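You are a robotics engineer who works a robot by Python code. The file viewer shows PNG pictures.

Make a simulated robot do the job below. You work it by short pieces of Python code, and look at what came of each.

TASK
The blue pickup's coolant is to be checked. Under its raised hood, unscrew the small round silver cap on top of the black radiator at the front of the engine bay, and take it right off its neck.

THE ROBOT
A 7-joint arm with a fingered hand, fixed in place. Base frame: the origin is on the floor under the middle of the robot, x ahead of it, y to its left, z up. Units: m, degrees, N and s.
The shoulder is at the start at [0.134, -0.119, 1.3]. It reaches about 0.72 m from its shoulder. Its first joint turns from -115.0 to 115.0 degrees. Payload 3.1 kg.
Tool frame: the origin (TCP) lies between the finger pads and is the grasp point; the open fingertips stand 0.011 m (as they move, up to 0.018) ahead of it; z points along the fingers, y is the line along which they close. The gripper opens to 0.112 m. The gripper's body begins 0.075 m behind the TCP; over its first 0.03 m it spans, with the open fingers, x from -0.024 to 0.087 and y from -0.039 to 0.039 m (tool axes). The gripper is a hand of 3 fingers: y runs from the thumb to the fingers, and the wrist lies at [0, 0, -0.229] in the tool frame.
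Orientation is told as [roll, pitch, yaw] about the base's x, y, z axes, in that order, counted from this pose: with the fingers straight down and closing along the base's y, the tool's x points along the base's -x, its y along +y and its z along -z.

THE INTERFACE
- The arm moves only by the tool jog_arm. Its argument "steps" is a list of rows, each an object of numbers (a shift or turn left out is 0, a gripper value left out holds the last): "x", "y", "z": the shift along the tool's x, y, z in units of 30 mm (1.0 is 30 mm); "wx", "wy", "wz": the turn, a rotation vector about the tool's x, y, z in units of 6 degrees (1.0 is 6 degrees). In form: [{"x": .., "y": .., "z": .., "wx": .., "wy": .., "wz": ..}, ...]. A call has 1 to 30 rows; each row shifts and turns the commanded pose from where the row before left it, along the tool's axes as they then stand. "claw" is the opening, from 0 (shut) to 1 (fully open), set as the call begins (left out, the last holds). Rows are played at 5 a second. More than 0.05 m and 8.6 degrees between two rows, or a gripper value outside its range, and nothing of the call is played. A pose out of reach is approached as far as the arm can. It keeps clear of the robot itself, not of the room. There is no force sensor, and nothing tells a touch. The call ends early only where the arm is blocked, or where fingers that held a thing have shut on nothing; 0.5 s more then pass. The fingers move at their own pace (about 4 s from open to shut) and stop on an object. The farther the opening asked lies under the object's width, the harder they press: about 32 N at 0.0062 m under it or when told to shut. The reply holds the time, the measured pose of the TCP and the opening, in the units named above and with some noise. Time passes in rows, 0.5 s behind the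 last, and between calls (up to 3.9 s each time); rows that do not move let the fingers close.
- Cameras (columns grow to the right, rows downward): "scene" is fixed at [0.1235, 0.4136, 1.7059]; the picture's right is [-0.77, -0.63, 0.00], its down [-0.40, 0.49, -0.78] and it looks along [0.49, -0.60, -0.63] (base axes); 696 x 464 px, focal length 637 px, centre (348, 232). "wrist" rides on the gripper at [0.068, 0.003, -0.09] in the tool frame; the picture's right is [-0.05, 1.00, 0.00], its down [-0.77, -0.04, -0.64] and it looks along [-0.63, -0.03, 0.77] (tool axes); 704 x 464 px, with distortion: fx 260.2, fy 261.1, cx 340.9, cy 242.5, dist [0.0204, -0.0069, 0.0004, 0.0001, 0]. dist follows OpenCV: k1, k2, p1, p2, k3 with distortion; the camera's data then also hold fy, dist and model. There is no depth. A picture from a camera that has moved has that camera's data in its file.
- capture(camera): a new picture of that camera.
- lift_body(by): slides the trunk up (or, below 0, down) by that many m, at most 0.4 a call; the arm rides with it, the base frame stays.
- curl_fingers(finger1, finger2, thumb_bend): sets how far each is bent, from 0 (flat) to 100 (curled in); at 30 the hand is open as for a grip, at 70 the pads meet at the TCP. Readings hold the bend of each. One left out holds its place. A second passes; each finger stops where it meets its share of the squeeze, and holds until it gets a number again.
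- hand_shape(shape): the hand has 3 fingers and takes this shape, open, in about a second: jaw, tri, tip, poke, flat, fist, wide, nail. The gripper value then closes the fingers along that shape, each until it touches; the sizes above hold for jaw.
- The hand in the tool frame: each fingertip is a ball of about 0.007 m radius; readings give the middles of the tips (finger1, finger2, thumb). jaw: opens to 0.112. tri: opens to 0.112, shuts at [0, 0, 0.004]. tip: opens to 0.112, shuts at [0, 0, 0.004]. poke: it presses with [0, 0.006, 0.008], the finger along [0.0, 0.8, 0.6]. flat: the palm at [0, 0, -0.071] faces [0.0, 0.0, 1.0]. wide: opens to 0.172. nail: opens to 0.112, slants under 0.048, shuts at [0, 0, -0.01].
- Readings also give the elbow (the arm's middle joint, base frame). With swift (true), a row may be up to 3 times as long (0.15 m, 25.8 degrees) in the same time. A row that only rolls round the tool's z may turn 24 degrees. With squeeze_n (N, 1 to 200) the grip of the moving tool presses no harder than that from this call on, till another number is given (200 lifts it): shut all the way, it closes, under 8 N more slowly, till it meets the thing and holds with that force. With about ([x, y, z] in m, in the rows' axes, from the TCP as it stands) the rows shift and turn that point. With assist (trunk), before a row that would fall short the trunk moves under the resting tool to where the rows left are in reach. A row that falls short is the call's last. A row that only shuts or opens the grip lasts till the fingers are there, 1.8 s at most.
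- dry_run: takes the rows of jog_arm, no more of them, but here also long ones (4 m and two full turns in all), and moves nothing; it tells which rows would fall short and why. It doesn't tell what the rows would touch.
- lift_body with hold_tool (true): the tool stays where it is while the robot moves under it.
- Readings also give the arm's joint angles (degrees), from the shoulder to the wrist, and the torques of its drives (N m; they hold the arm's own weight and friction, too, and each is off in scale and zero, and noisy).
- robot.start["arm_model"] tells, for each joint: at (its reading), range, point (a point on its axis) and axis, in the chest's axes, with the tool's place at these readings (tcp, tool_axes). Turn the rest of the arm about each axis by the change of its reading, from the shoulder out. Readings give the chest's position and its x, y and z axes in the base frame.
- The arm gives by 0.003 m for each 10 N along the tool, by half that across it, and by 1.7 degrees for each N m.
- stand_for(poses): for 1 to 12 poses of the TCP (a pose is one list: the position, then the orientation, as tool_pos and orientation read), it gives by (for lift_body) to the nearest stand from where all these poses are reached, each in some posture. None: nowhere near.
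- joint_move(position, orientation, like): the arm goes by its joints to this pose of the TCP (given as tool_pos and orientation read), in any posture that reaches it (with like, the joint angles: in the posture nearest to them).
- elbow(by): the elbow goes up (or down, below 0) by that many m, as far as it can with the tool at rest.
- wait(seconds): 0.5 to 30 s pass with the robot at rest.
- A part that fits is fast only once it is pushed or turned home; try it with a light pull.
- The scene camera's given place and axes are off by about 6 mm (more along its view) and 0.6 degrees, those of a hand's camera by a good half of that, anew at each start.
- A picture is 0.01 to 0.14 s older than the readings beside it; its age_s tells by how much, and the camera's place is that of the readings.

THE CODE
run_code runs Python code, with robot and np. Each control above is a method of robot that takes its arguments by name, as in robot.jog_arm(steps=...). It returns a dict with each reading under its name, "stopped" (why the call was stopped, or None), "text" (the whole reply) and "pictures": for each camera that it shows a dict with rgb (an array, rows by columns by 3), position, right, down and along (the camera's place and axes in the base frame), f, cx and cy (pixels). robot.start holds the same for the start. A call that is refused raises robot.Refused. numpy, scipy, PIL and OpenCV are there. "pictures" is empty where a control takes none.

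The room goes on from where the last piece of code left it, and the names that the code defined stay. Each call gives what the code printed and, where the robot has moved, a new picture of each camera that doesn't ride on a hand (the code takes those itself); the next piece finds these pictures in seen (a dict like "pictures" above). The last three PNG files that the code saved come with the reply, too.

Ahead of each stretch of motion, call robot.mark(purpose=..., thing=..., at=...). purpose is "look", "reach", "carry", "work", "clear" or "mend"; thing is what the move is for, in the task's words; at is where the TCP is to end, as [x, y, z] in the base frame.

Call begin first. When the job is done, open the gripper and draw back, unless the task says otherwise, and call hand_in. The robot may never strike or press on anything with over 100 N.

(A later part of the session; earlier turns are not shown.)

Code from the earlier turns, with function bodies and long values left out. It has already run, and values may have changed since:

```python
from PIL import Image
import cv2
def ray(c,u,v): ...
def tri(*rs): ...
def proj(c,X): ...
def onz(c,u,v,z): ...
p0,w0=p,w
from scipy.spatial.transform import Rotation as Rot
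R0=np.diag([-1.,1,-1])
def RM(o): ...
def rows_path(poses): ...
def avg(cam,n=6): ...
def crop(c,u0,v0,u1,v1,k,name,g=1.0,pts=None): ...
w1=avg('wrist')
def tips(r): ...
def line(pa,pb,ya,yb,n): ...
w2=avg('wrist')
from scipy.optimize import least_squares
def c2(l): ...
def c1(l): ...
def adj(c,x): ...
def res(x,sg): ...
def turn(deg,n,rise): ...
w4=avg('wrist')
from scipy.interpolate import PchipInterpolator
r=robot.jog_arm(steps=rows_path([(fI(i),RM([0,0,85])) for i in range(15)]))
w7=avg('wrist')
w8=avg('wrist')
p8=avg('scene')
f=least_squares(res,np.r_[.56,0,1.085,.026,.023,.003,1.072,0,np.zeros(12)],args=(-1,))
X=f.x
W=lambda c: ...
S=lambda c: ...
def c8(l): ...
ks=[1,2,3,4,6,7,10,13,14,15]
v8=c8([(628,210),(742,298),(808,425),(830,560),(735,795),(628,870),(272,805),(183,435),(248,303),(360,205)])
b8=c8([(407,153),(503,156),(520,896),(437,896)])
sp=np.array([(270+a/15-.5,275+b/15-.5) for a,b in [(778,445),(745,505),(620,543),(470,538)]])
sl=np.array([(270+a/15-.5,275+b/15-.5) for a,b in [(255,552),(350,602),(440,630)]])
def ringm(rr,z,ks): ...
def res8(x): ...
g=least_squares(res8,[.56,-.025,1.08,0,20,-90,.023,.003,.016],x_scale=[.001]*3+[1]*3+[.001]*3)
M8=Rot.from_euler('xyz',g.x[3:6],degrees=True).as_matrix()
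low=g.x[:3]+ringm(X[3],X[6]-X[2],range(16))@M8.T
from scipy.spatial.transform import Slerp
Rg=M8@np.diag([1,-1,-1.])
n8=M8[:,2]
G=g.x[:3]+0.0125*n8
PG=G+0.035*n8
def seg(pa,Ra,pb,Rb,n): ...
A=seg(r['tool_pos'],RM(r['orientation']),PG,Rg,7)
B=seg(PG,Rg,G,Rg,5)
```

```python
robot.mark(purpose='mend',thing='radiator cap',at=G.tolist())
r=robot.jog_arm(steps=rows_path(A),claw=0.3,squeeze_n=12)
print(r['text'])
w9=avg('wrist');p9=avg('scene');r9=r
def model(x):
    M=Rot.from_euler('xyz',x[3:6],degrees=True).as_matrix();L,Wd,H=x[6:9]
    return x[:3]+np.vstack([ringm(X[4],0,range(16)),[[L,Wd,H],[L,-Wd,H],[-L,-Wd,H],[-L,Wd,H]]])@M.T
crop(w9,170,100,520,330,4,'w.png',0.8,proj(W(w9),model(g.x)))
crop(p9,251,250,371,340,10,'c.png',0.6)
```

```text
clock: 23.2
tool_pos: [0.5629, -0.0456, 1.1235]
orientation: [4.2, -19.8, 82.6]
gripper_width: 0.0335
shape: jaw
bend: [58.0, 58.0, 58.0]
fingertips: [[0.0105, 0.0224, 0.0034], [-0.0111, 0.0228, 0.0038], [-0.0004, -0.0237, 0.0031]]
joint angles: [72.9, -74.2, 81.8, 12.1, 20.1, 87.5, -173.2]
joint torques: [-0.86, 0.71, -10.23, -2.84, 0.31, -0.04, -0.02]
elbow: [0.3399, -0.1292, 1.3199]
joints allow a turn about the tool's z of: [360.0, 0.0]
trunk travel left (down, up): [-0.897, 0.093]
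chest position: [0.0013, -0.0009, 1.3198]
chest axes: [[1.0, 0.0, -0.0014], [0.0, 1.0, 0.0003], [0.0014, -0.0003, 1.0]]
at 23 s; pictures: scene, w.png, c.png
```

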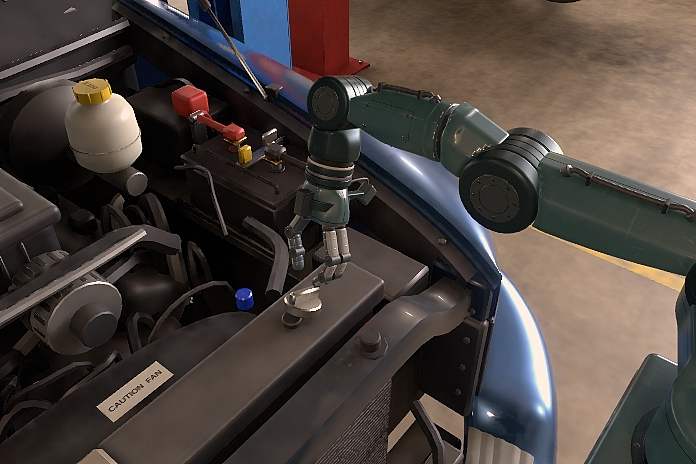

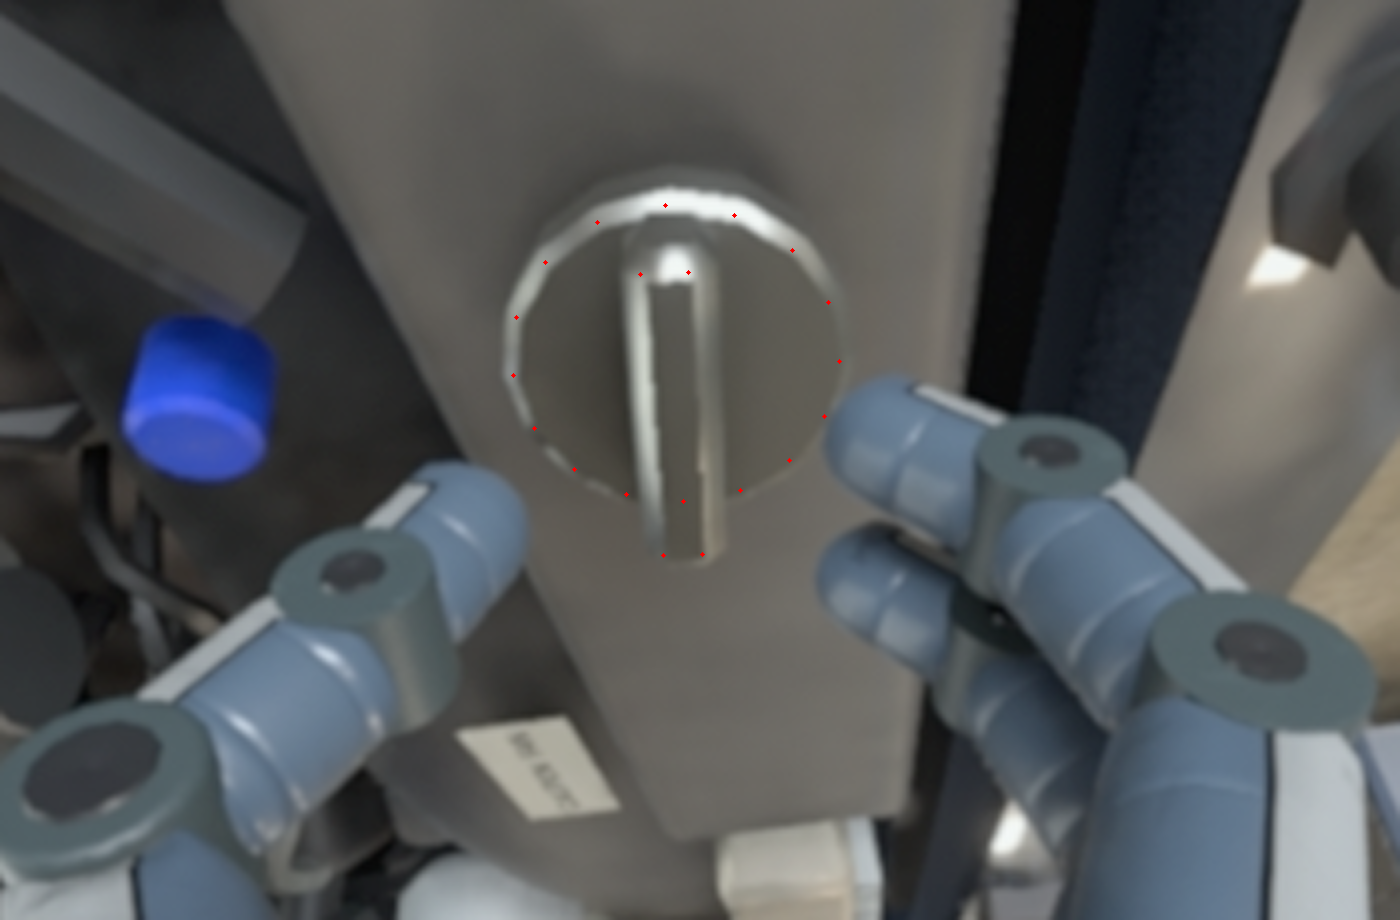

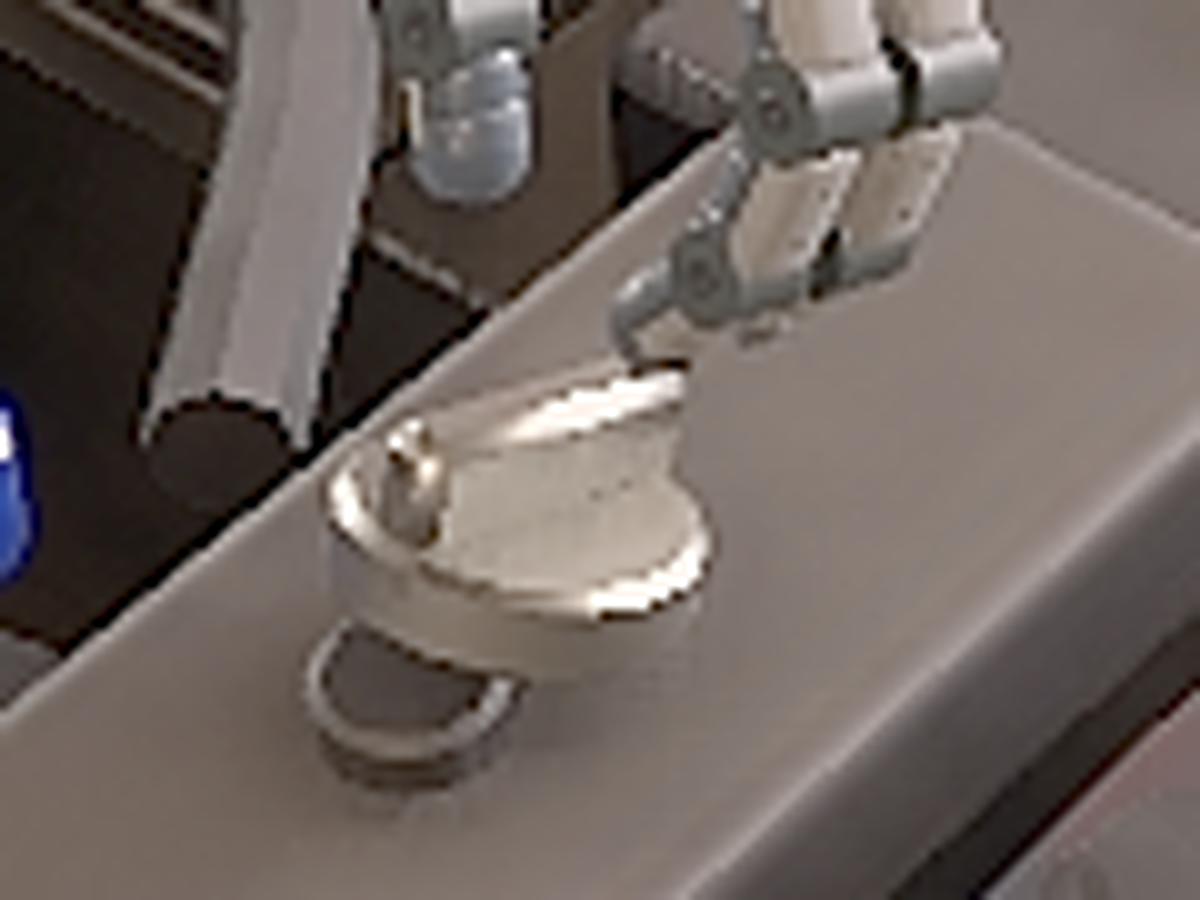

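```python
G2=G+[-0.0005,0.0007,0.0005]
B=seg(r['tool_pos'],Rg,G2,Rg,5)
d=robot.dry_run(steps=rows_path(B))['text'];print(d)
assert 'every row' in d
r=robot.jog_arm(steps=rows_path(B),claw=0.22)
print(G2,r['text'])
w10=avg('wrist');p10=avg('scene');r10=r
crop(w10,170,120,520,350,4,'w.png',0.8,proj(W(w10),model(g.x)))
crop(p10,251,250,371,340,10,'c.png',0.6)
print((tips(r)-g.x[:3])@M8)
```

```text
every row is in reach
fingertips at the last pose, as now bent (base frame): [[0.541, -0.033, 1.085], [0.544, -0.014, 1.092], [0.589, -0.029, 1.086]]
[ 0.56371857 -0.02986334  1.09150204] clock: 24.5
tool_pos: [0.5643, -0.029, 1.0937]
orientation: [4.0, -19.8, 82.6]
gripper_width: 0.0248
shape: jaw
bend: [62.0, 62.0, 61.0]
fingertips: [[0.0102, 0.0182, 0.0042], [-0.0101, 0.0175, 0.0039], [0.0005, -0.0199, 0.0031]]
joint angles: [71.6, -74.8, 86.7, 9.3, 20.2, 84.7, -172.1]
joint torques: [-1.6, -0.55, -7.47, -1.32, 0.2, 0.07, -0.01]
elbow: [0.342, -0.1205, 1.2988]
joints allow a turn about the tool's z of: [360.0, 0.0]
trunk travel left (down, up): [-0.897, 0.093]
chest position: [0.0011, -0.0013, 1.3175]
chest axes: [[1.0, -0.0002, -0.0005], [0.0002, 1.0, 0.0008], [0.0005, -0.0008, 1.0]]
[[ 0.007742   -0.01847005  0.010117  ]
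 [-0.01255448 -0.01769527  0.01046709]
 [-0.00180945  0.0196555   0.01157356]]
at 25 s; pictures: scene, w.png, c.png
```

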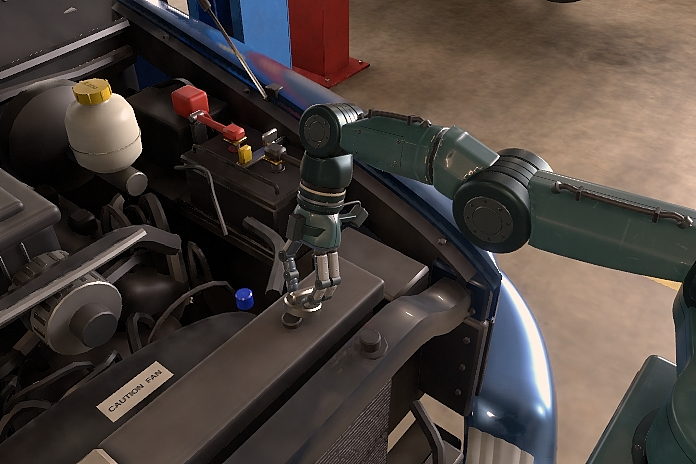

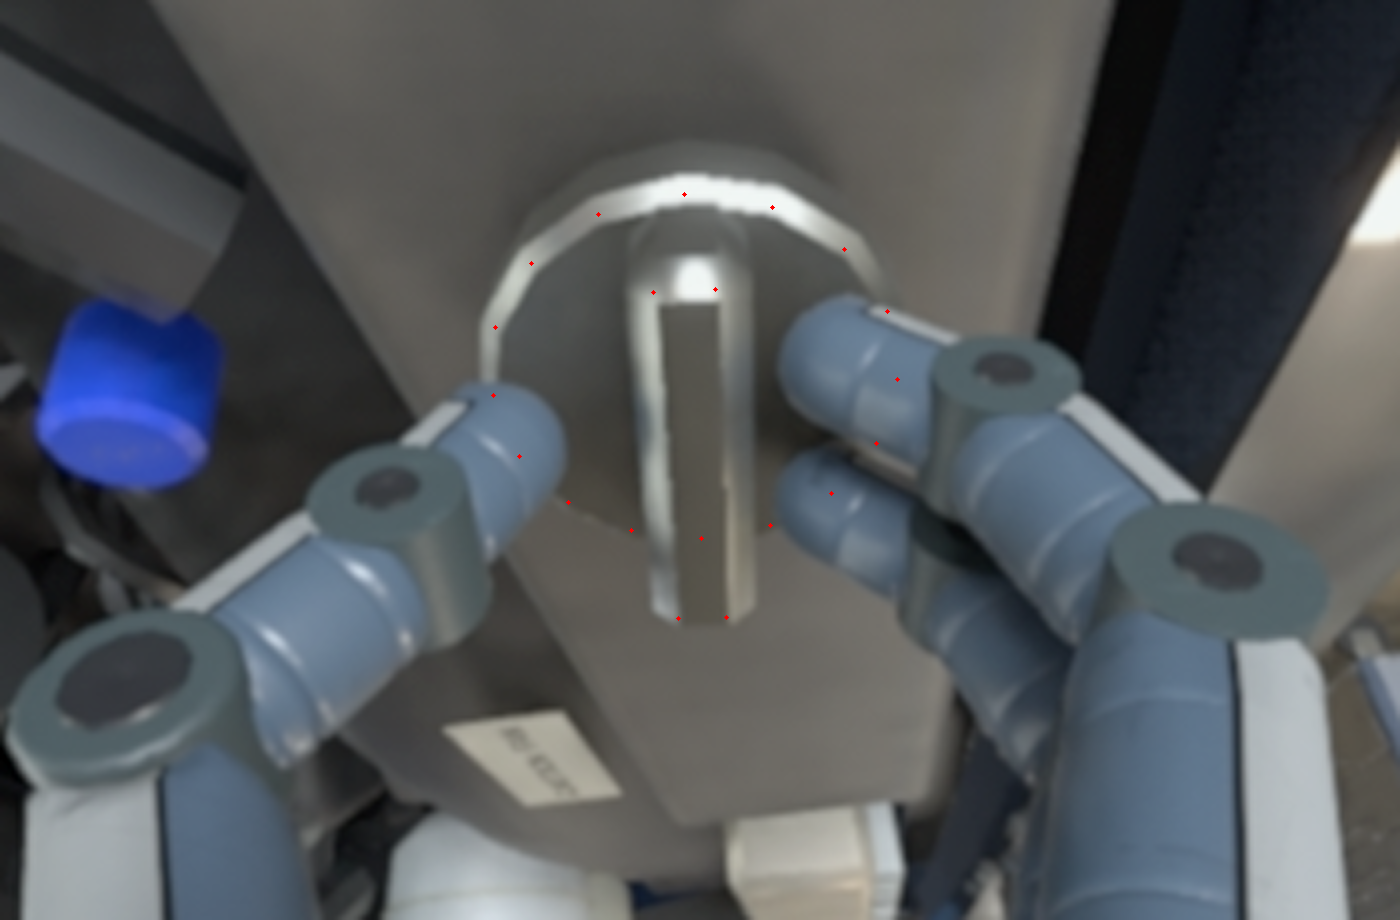

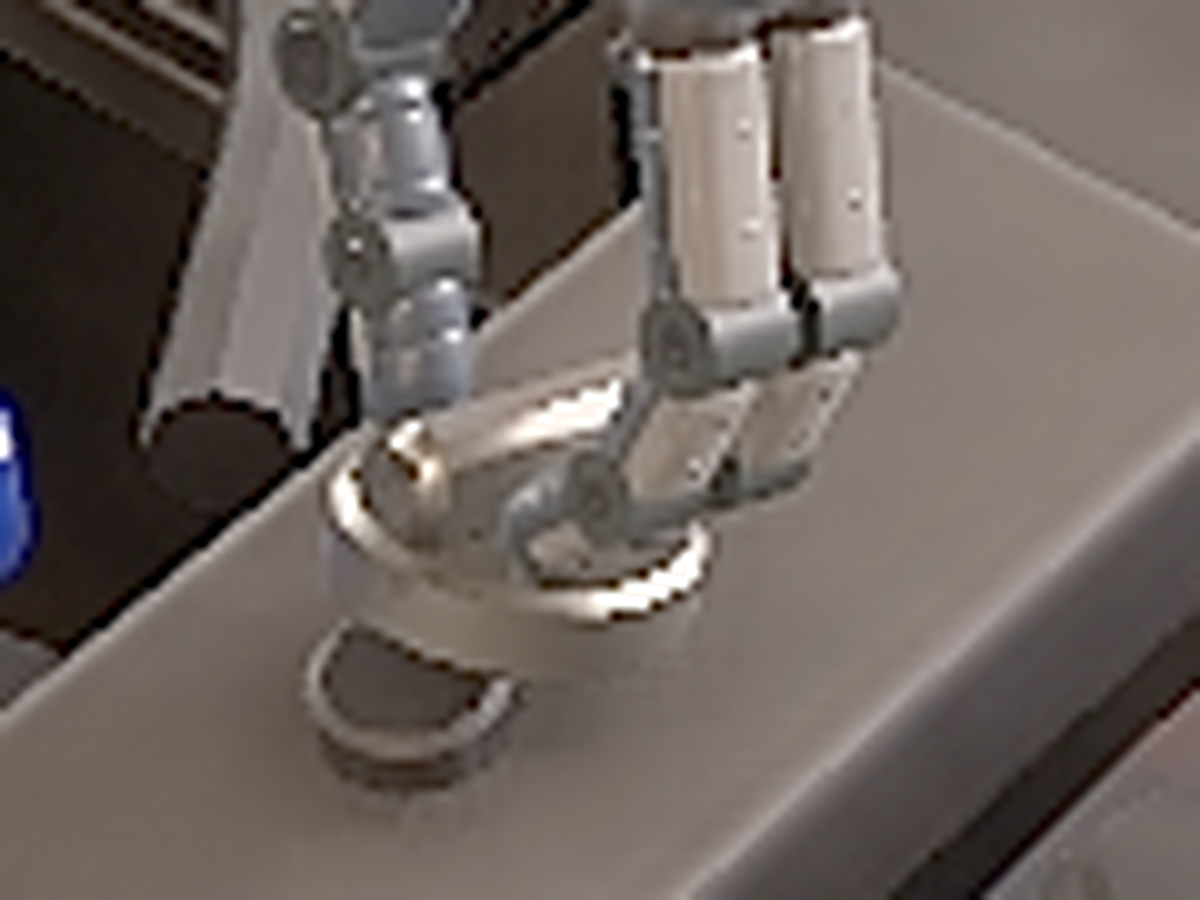

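```python
r=robot.jog_arm(steps=[dict(x=0.001/.03,y=0.0014/.03,z=0.002/.03)]+[{}]*5,claw=0.0,squeeze_n=12)
print(r['text'])
w11=avg('wrist');p11=avg('scene');r11=r
crop(w11,170,120,520,350,4,'w.png',0.8,proj(W(w11),model(g.x)))
crop(p11,251,250,371,340,10,'c.png',0.6)
print((tips(r)-g.x[:3])@M8)
```

```text
clock: 26.2
tool_pos: [0.5643, -0.0298, 1.0933]
orientation: [3.8, -19.7, 82.6]
gripper_width: 0.0102
shape: jaw
bend: [68.0, 68.0, 67.0]
fingertips: [[0.0096, 0.011, 0.0034], [-0.0104, 0.0109, 0.0042], [0.0006, -0.0112, 0.0036]]
joint angles: [72.3, -75.4, 86.8, 9.2, 20.2, 84.6, -172.2]
joint torques: [-1.7, -1.13, -5.94, -0.82, 0.01, -0.16, -0.01]
elbow: [0.3359, -0.1202, 1.2983]
joints allow a turn about the tool's z of: [360.0, 0.0]
trunk travel left (down, up): [-0.897, 0.093]
chest position: [-0.0, -0.0024, 1.3195]
chest axes: [[1.0, 0.0, -0.0001], [0.0, 1.0, 0.0007], [0.0001, -0.0007, 1.0]]
[[ 0.00805808 -0.01115641  0.01085901]
 [-0.01194166 -0.01096751  0.0100688 ]
 [-0.00085405  0.01107978  0.01093589]]
at 26 s; pictures: scene, w.png, c.png
```

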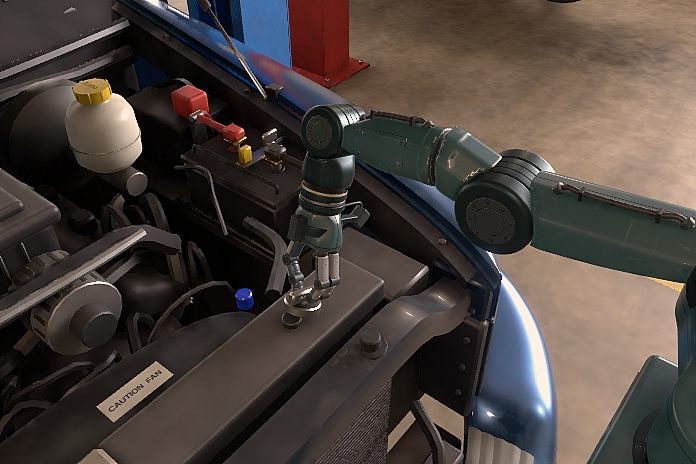

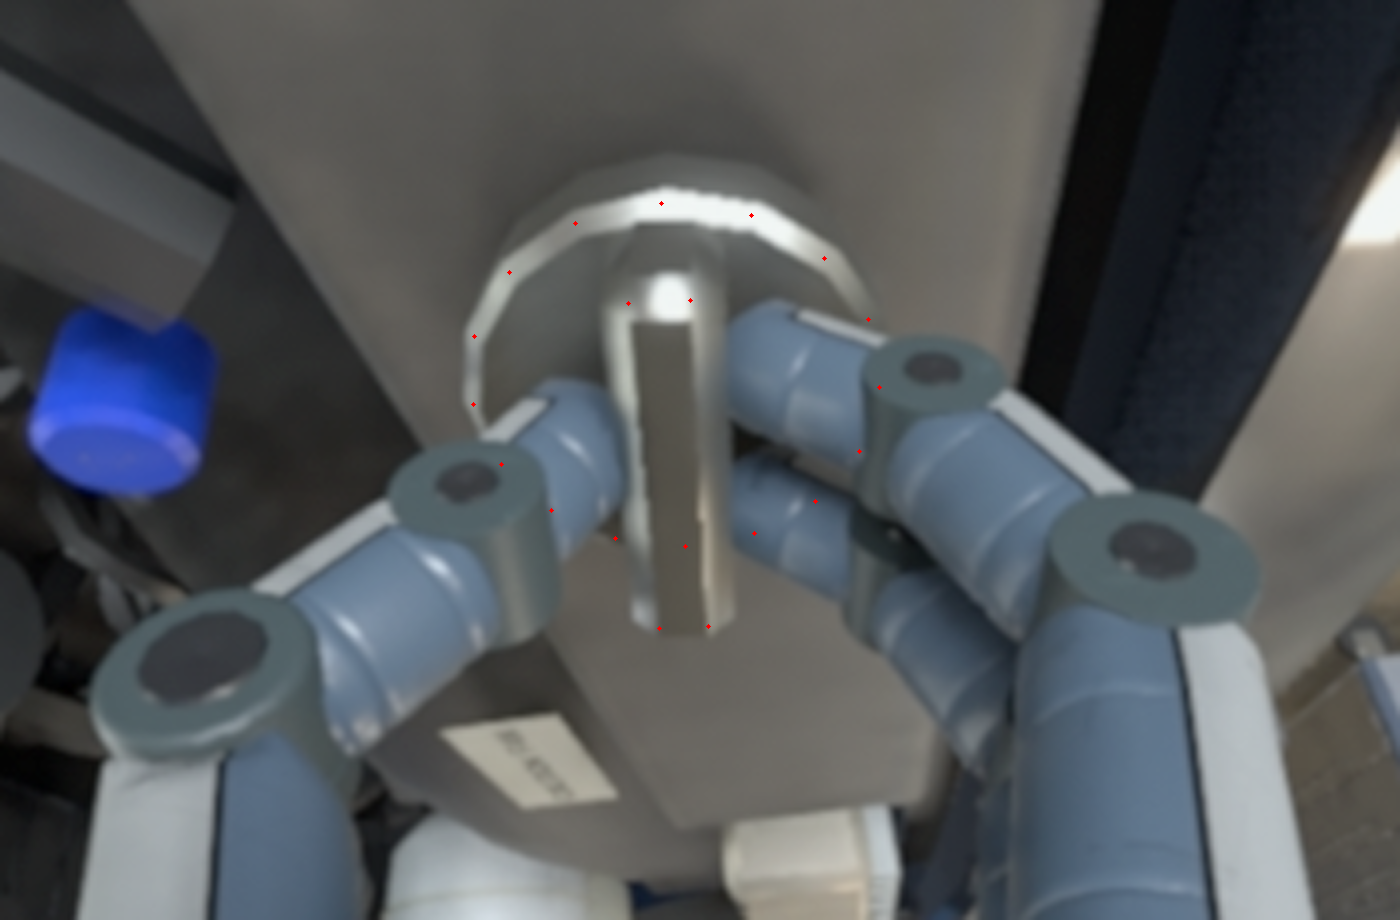

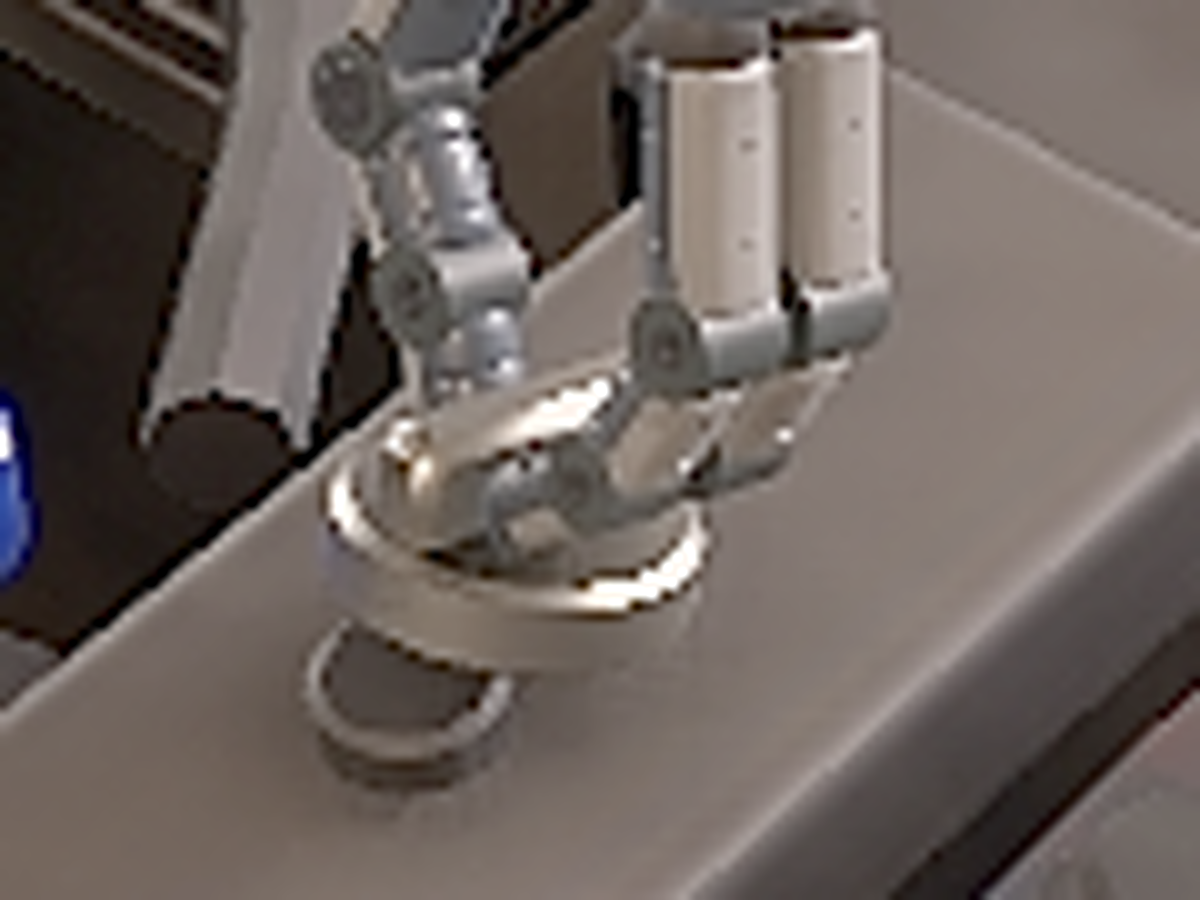

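```python
a=np.array(r['tool_pos'])
wp=np.array([a,a+[0,-0.003,0.014],[0.562,-0.06,1.112],[0.56,-0.087,1.104],[0.56,-0.09,1.095]])
fI=PchipInterpolator([0,3,7,11,14],wp)
Rp=RM([0,0,62]);sl_=Slerp([0,1],Rot.from_matrix([Rg,Rp]))
def ee(i):
    t=np.clip((i-2)/10,0,1);return t*t*(3-2*t)
rows=rows_path([(fI(i),sl_(ee(i)).as_matrix()) for i in range(15)])
d=robot.dry_run(steps=rows)['text'];print(d);assert 'every row' in d
robot.mark(purpose='carry',thing='radiator cap',at=[0.56,-0.09,1.085])
r=robot.jog_arm(steps=rows)
print(r['text'])
w12=avg('wrist');p12=avg('scene');r12=r
crop(w12,170,120,520,350,4,'w.png',0.8)
crop(p12,271,240,391,335,10,'c.png',0.6)
```

```text
every row is in reach
fingertips at the last pose, as now bent (base frame): [[0.545, -0.091, 1.087], [0.554, -0.074, 1.086], [0.569, -0.093, 1.087]]
clock: 30.0
tool_pos: [0.56, -0.0879, 1.0913]
orientation: [-0.1, -0.5, 62.1]
gripper_width: 0.0095
shape: jaw
bend: [68.0, 68.0, 67.0]
fingertips: [[0.0096, 0.011, 0.0034], [-0.0107, 0.0095, 0.004], [0.0006, -0.0112, 0.0036]]
joint angles: [76.7, -82.4, 82.1, 17.0, 0.3, 80.7, -146.4]
joint torques: [-0.34, 0.37, -10.83, -3.0, -0.03, 0.04, 0.03]
elbow: [0.3306, -0.111, 1.3245]
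joints allow a turn about the tool's z of: [310.0, -20.0]
trunk travel left (down, up): [-0.897, 0.093]
chest position: [0.0014, -0.0002, 1.3232]
chest axes: [[1.0, 0.0, -0.0014], [0.0, 1.0, 0.0002], [0.0014, -0.0002, 1.0]]
at 30 s; pictures: scene, w.png, c.png
```

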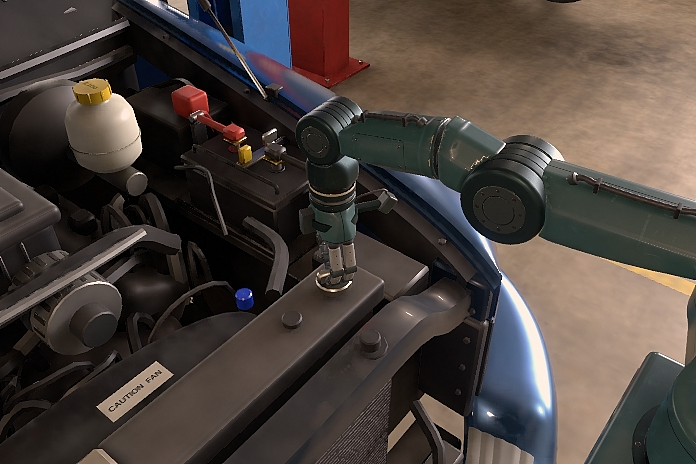

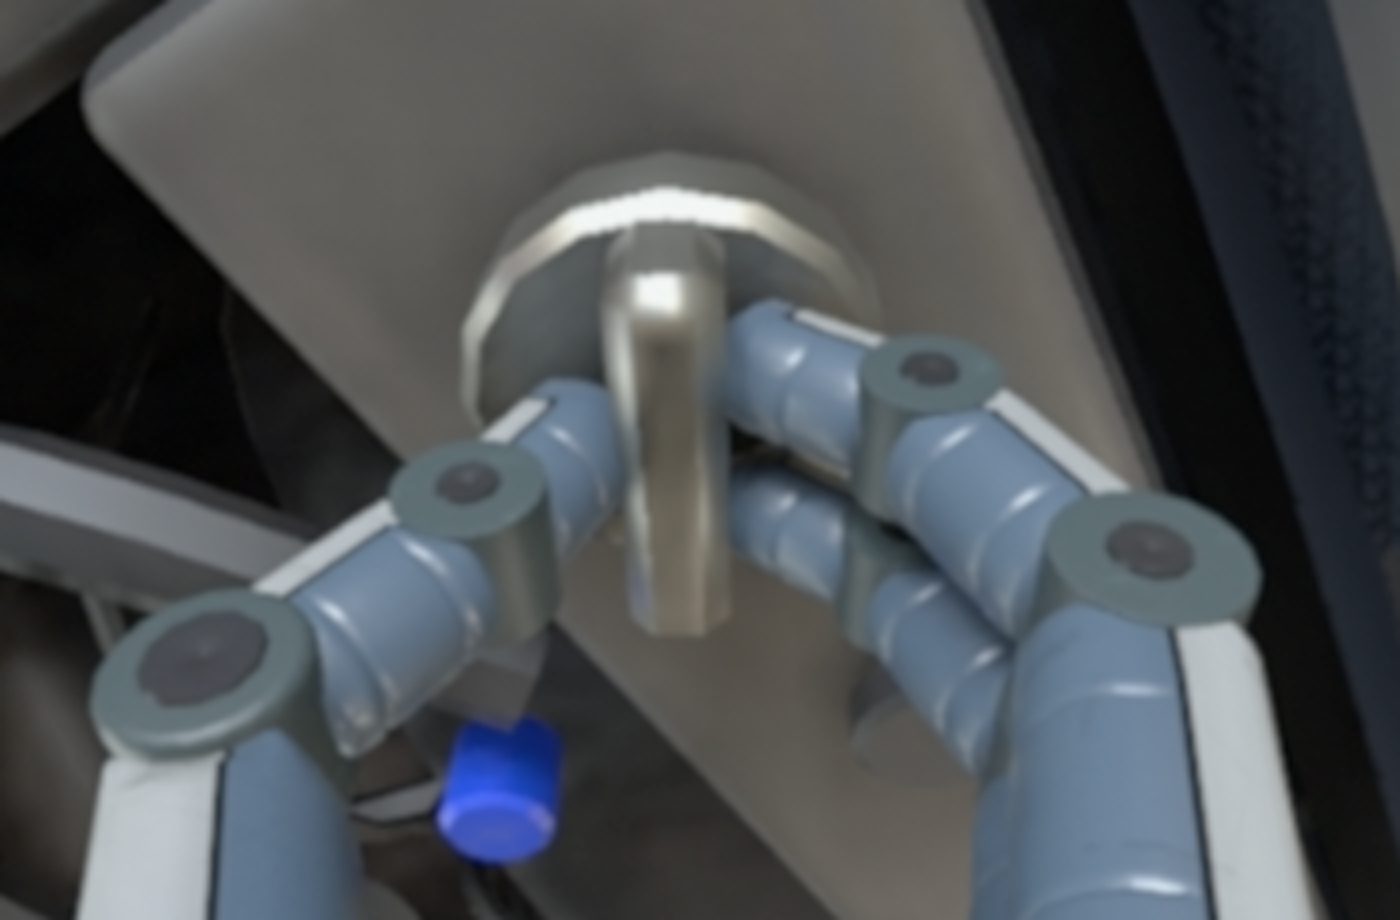

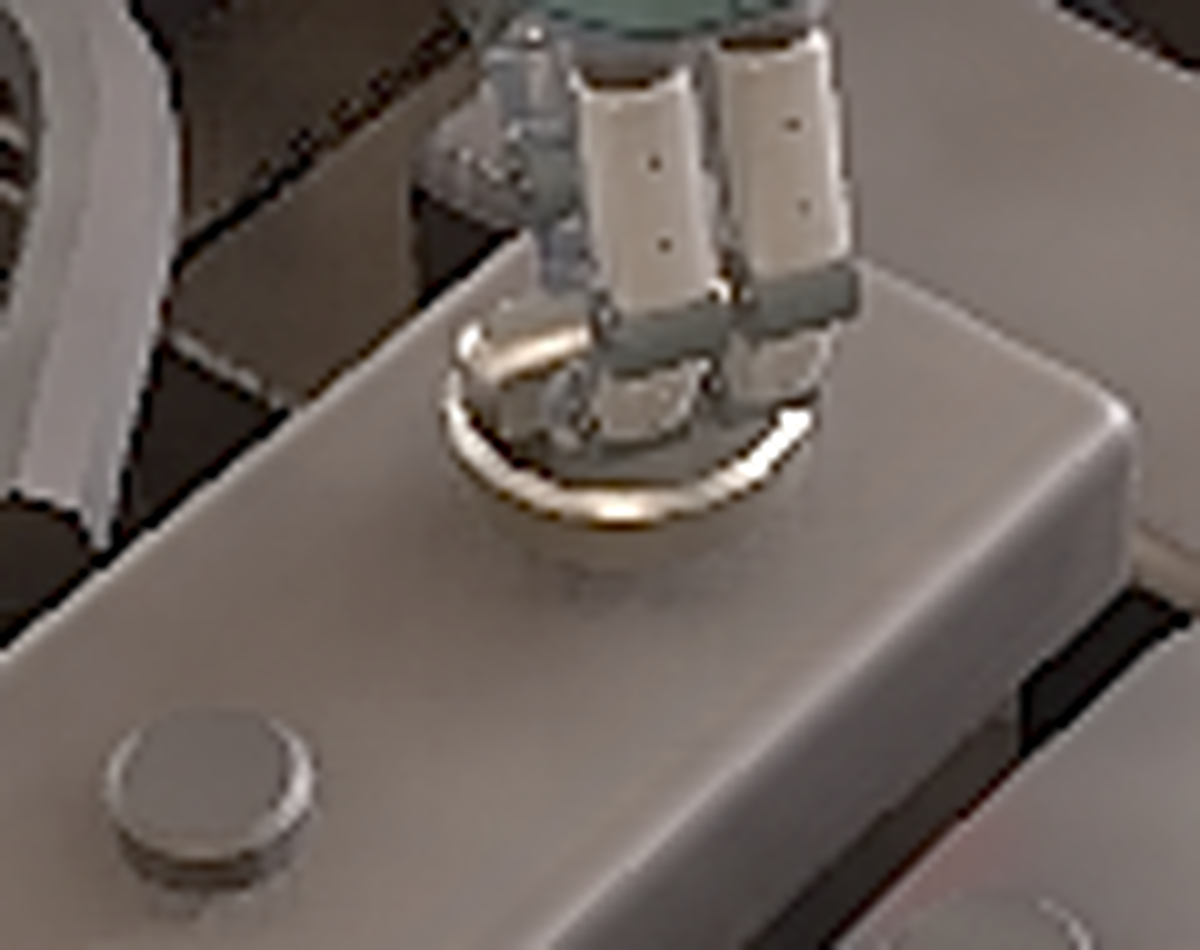

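```python
r=robot.jog_arm(steps=[dict(z=k/.03) for k in (0.003,0.003,0.0015)])
print(r['text'])
w13=avg('wrist');p13=avg('scene')
crop(w13,170,120,520,350,4,'w.png',0.8)
crop(p13,271,240,391,335,10,'c.png',0.6)
```

```text
clock: 30.8
tool_pos: [0.5581, -0.0872, 1.0853]
orientation: [-0.3, -0.5, 62.0]
gripper_width: 0.0098
shape: jaw
bend: [68.0, 68.0, 67.0]
fingertips: [[0.0098, 0.0112, 0.0029], [-0.0107, 0.0095, 0.004], [0.0006, -0.0112, 0.0036]]
joint angles: [76.9, -82.8, 82.7, 17.1, 0.3, 79.7, -146.2]
joint torques: [0.03, -0.17, -6.25, -1.11, 0.03, 0.18, -0.04]
elbow: [0.3308, -0.1127, 1.3227]
joints allow a turn about the tool's z of: [310.0, -20.0]
trunk travel left (down, up): [-0.897, 0.093]
chest position: [0.001, 0.0003, 1.324]
chest axes: [[1.0, -0.0001, -0.0004], [0.0001, 1.0, 0.0002], [0.0004, -0.0002, 1.0]]
at 31 s; pictures: scene, w.png, c.png
```

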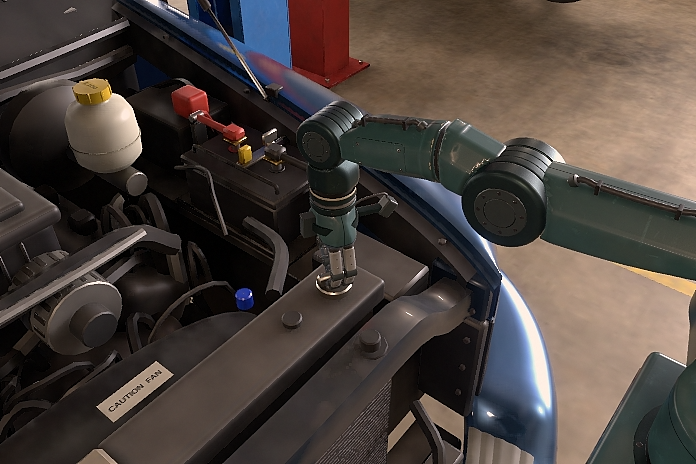

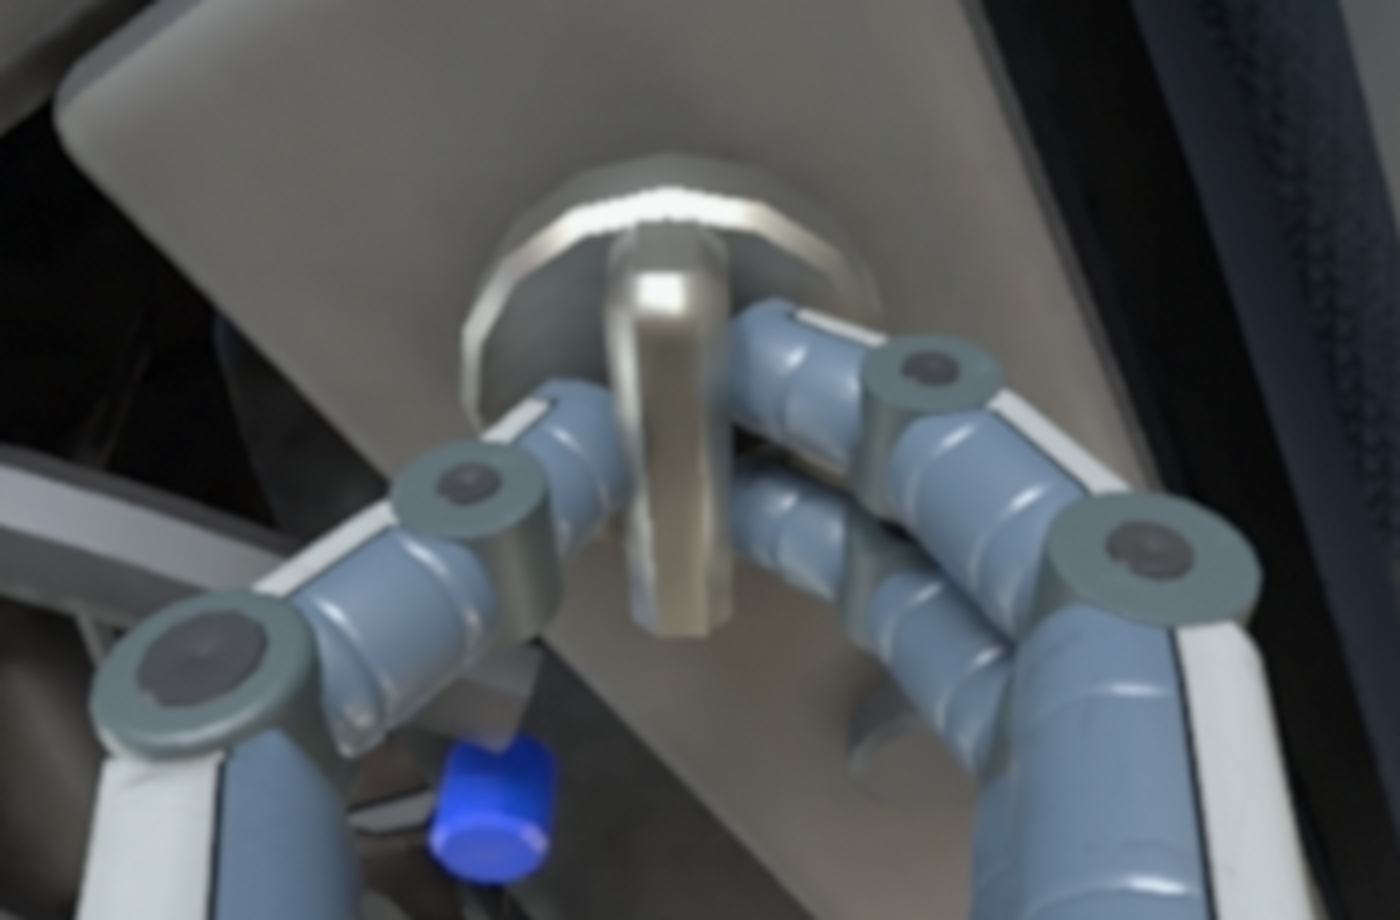

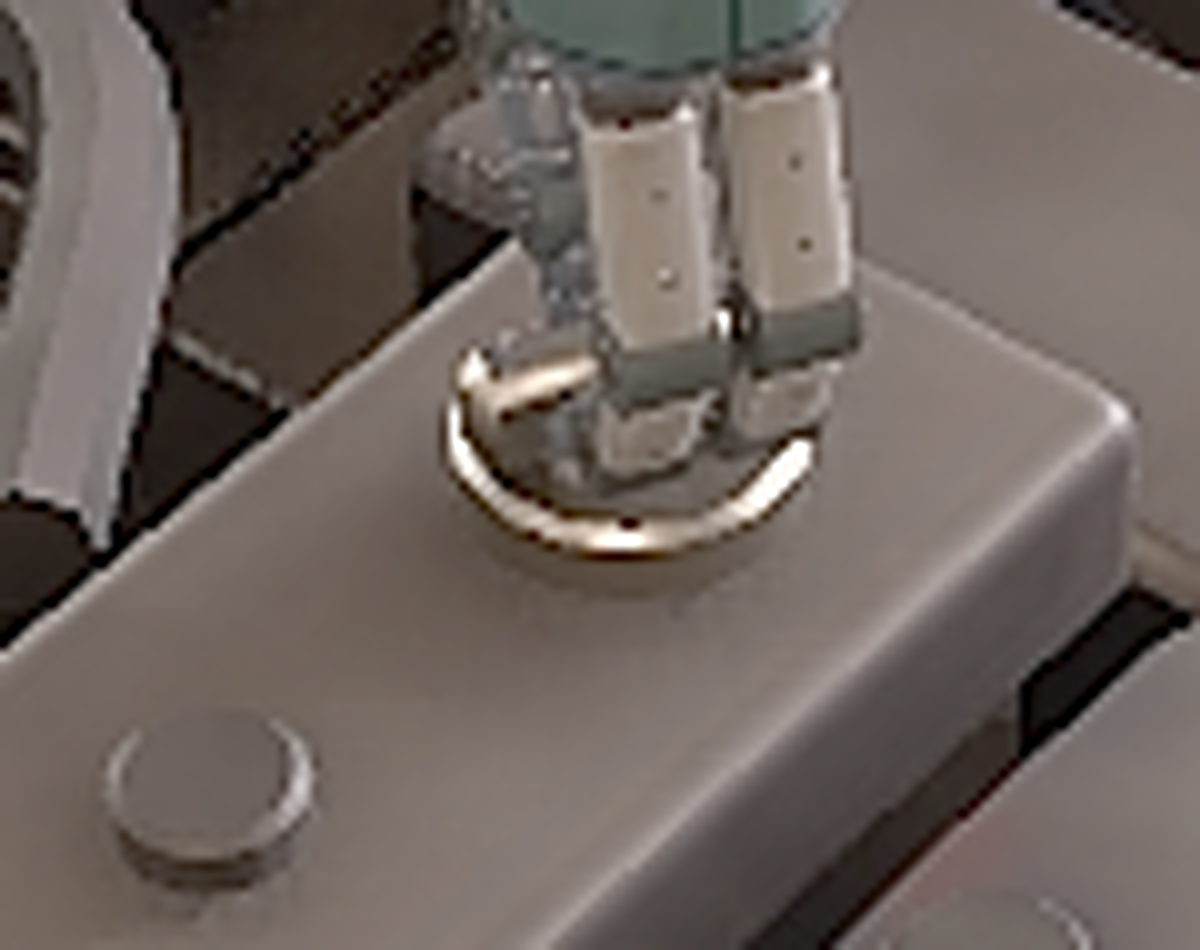

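```python
a=np.array(r['tool_pos'])
wp=np.array([a,a+[0,0,0.001],a+[0,0,0.006],a+[0,0,0.04],[0.53,-0.10,1.19],[0.49,-0.115,1.23]])
fI=PchipInterpolator([0,3,5,8,12,16],wp)
rows=rows_path([(fI(i),Rp) for i in range(17)])
d=robot.dry_run(steps=rows)['text'];print(d);assert 'every row' in d
robot.mark(purpose='clear',thing='radiator cap',at=wp[-1].tolist())
r=robot.jog_arm(steps=rows,claw=1.0)
print(r['text'])
w14=avg('wrist');p14=avg('scene')
crop(w14,0,0,704,464,2,'w.png',0.8)
crop(p14,271,240,391,335,10,'c.png',0.6)
```

```text
every row is in reach
fingertips at the last pose, as now bent (base frame): [[0.476, -0.119, 1.223], [0.487, -0.102, 1.223], [0.501, -0.121, 1.224]]
clock: 36.4
tool_pos: [0.4908, -0.1152, 1.2271]
orientation: [0.0, -0.4, 62.1]
gripper_width: 0.1118
shape: jaw
bend: [30.0, 30.0, 28.0]
fingertips: [[0.0094, 0.0629, 0.0039], [-0.0101, 0.0629, 0.0048], [0.0003, -0.0645, 0.0029]]
joint angles: [97.2, -100.1, 63.1, 20.4, 0.3, 96.2, -149.2]
joint torques: [-0.51, 0.46, -9.8, -2.8, -0.04, -0.05, 0.04]
elbow: [0.2661, -0.1264, 1.3968]
joints allow a turn about the tool's z of: [320.0, -20.0]
trunk travel left (down, up): [-0.897, 0.093]
chest position: [0.0014, -0.001, 1.3209]
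chest axes: [[1.0, 0.0, -0.0006], [0.0, 1.0, 0.0003], [0.0006, -0.0003, 1.0]]
at 36 s; pictures: scene, w.png, c.png
```

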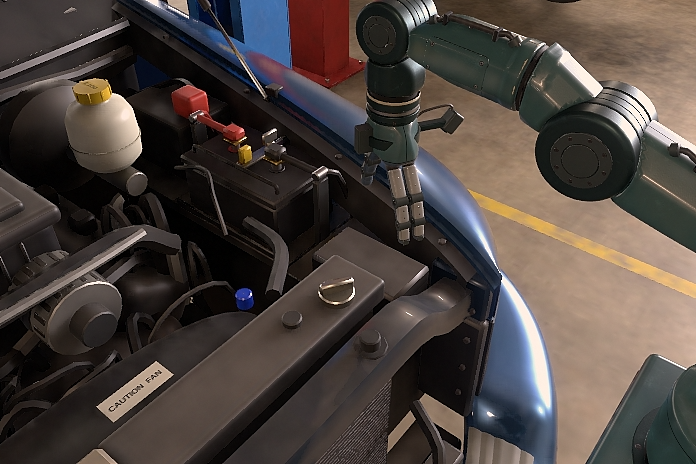

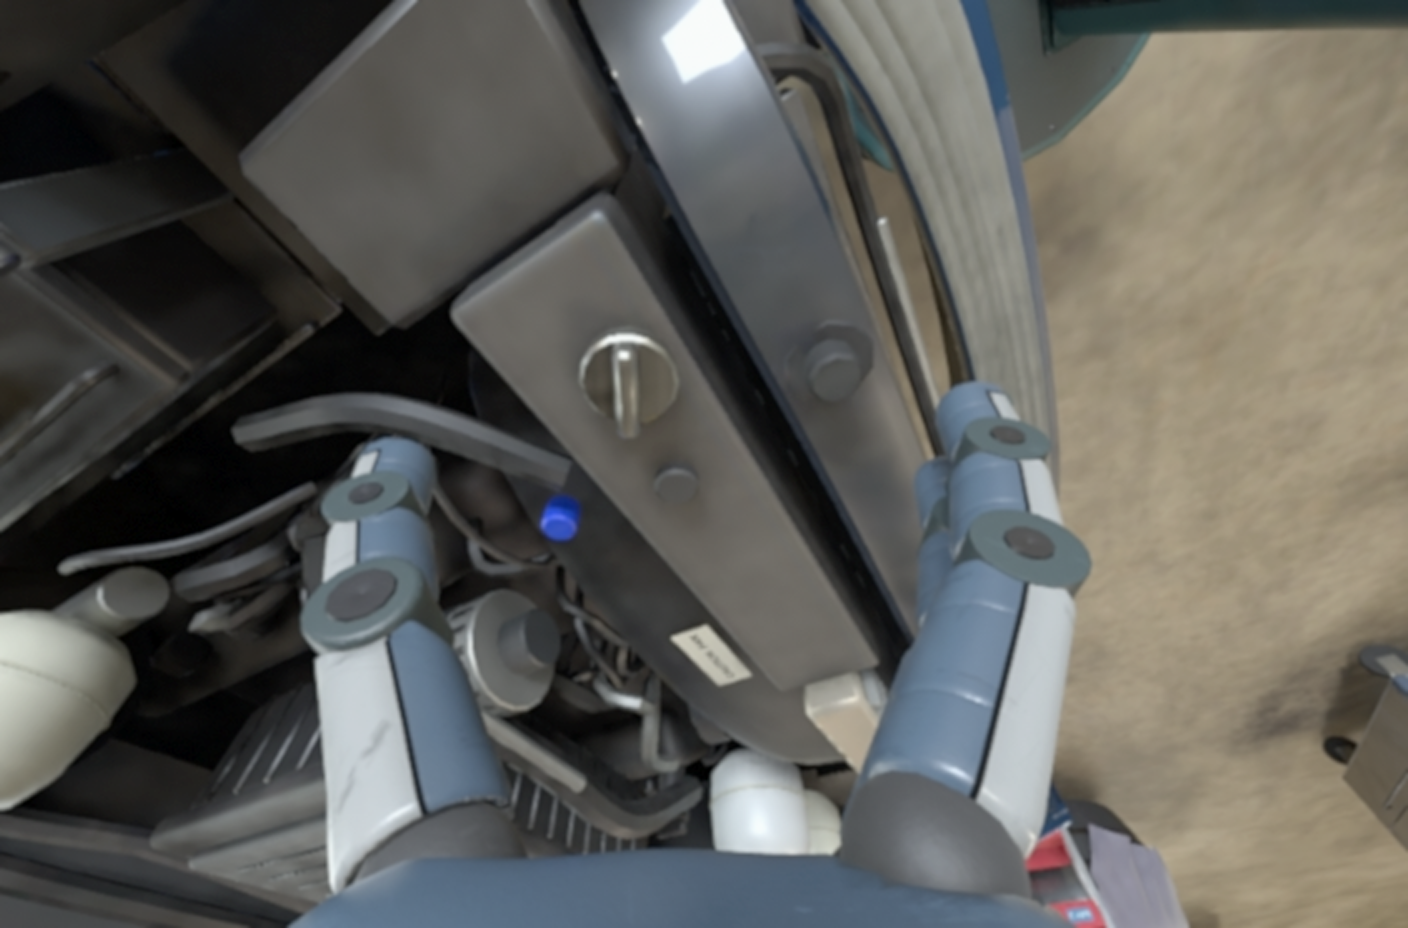

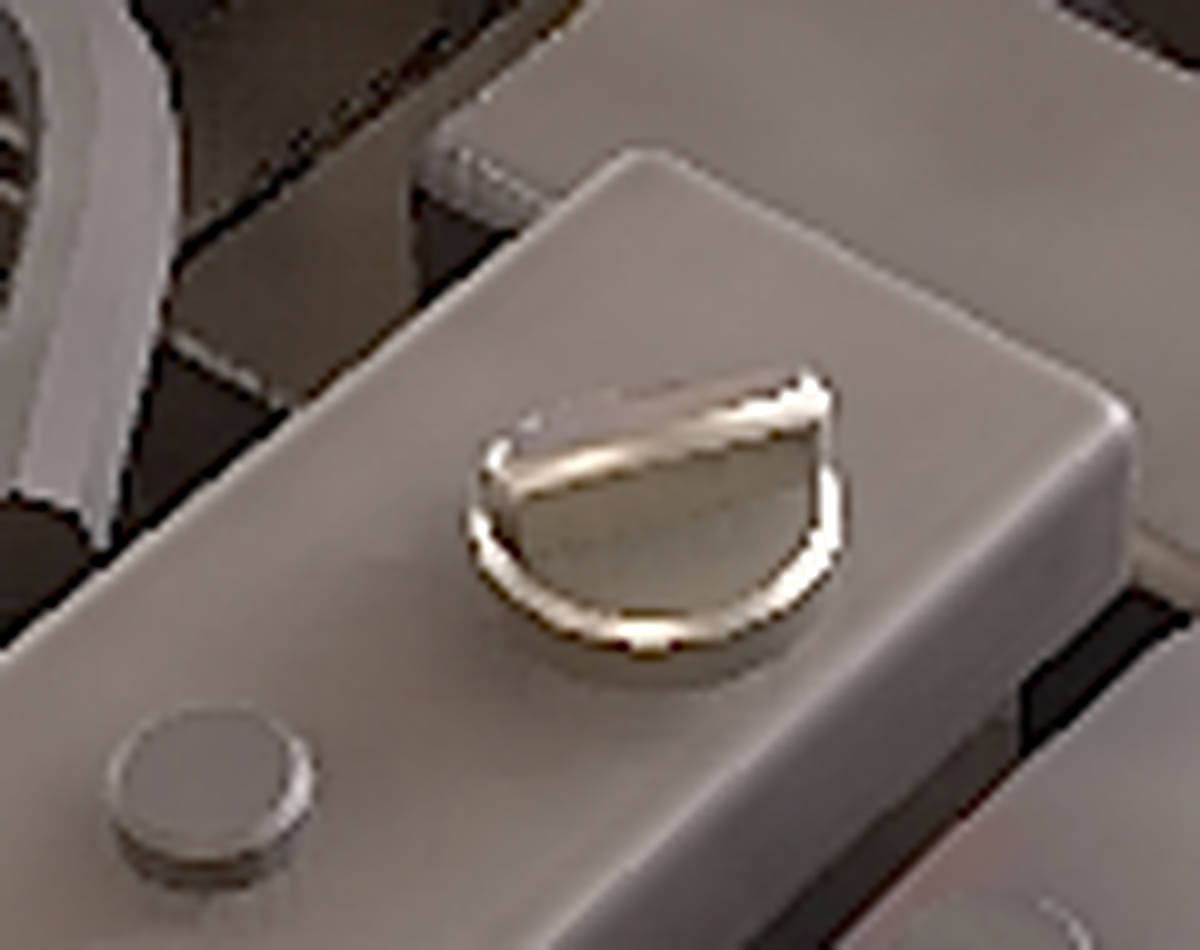

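```python
p15=avg('scene')
c,e=tri(ray(S(p15),336.2,291.0),ray(W(w14),314.3,190.5))
print(c,e,'from neck',np.linalg.norm(c[:2]-[.5601,.0009]))
a_=cv2.cvtColor(p14['rgb'][270:315,310:362],cv2.COLOR_RGB2GRAY).astype(np.float32);b_=cv2.cvtColor(p15['rgb'][270:315,310:362],cv2.COLOR_RGB2GRAY).astype(np.float32)
print(np.corrcoef(a_.ravel(),b_.ravel())[0,1])
Image.fromarray(np.hstack([p0['rgb'],p15['rgb']])).save('c.png')
```

```text
[ 0.54495372 -0.07556381  1.06992999] [0.0005, 0.0005] from neck 0.07794949363840095
0.9999002965608766
at 36 s; pictures: c.png
```

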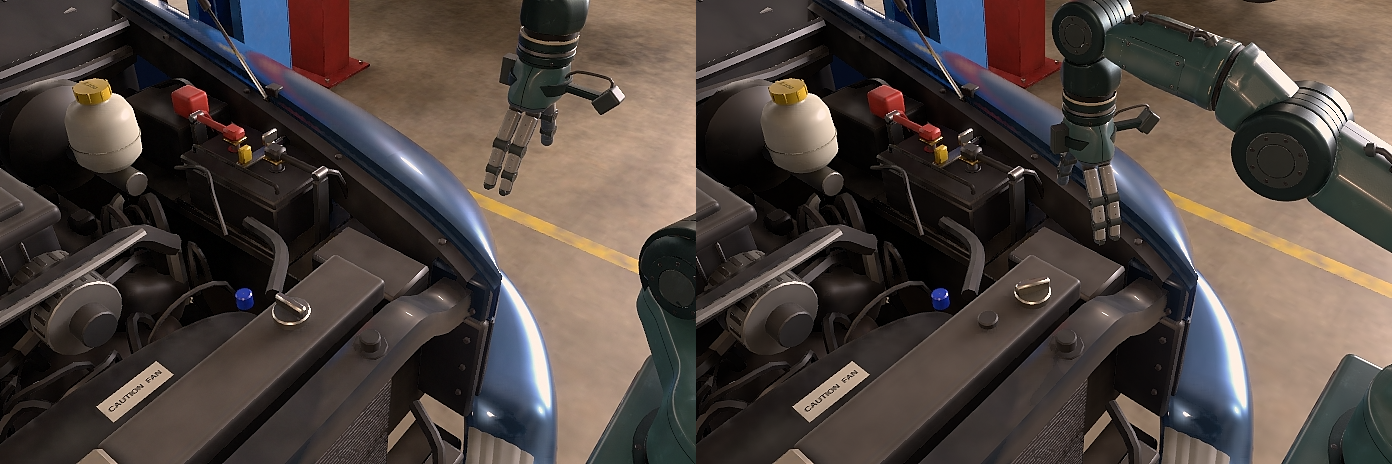

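Request:
hand_in()

```text
Handed in.
```

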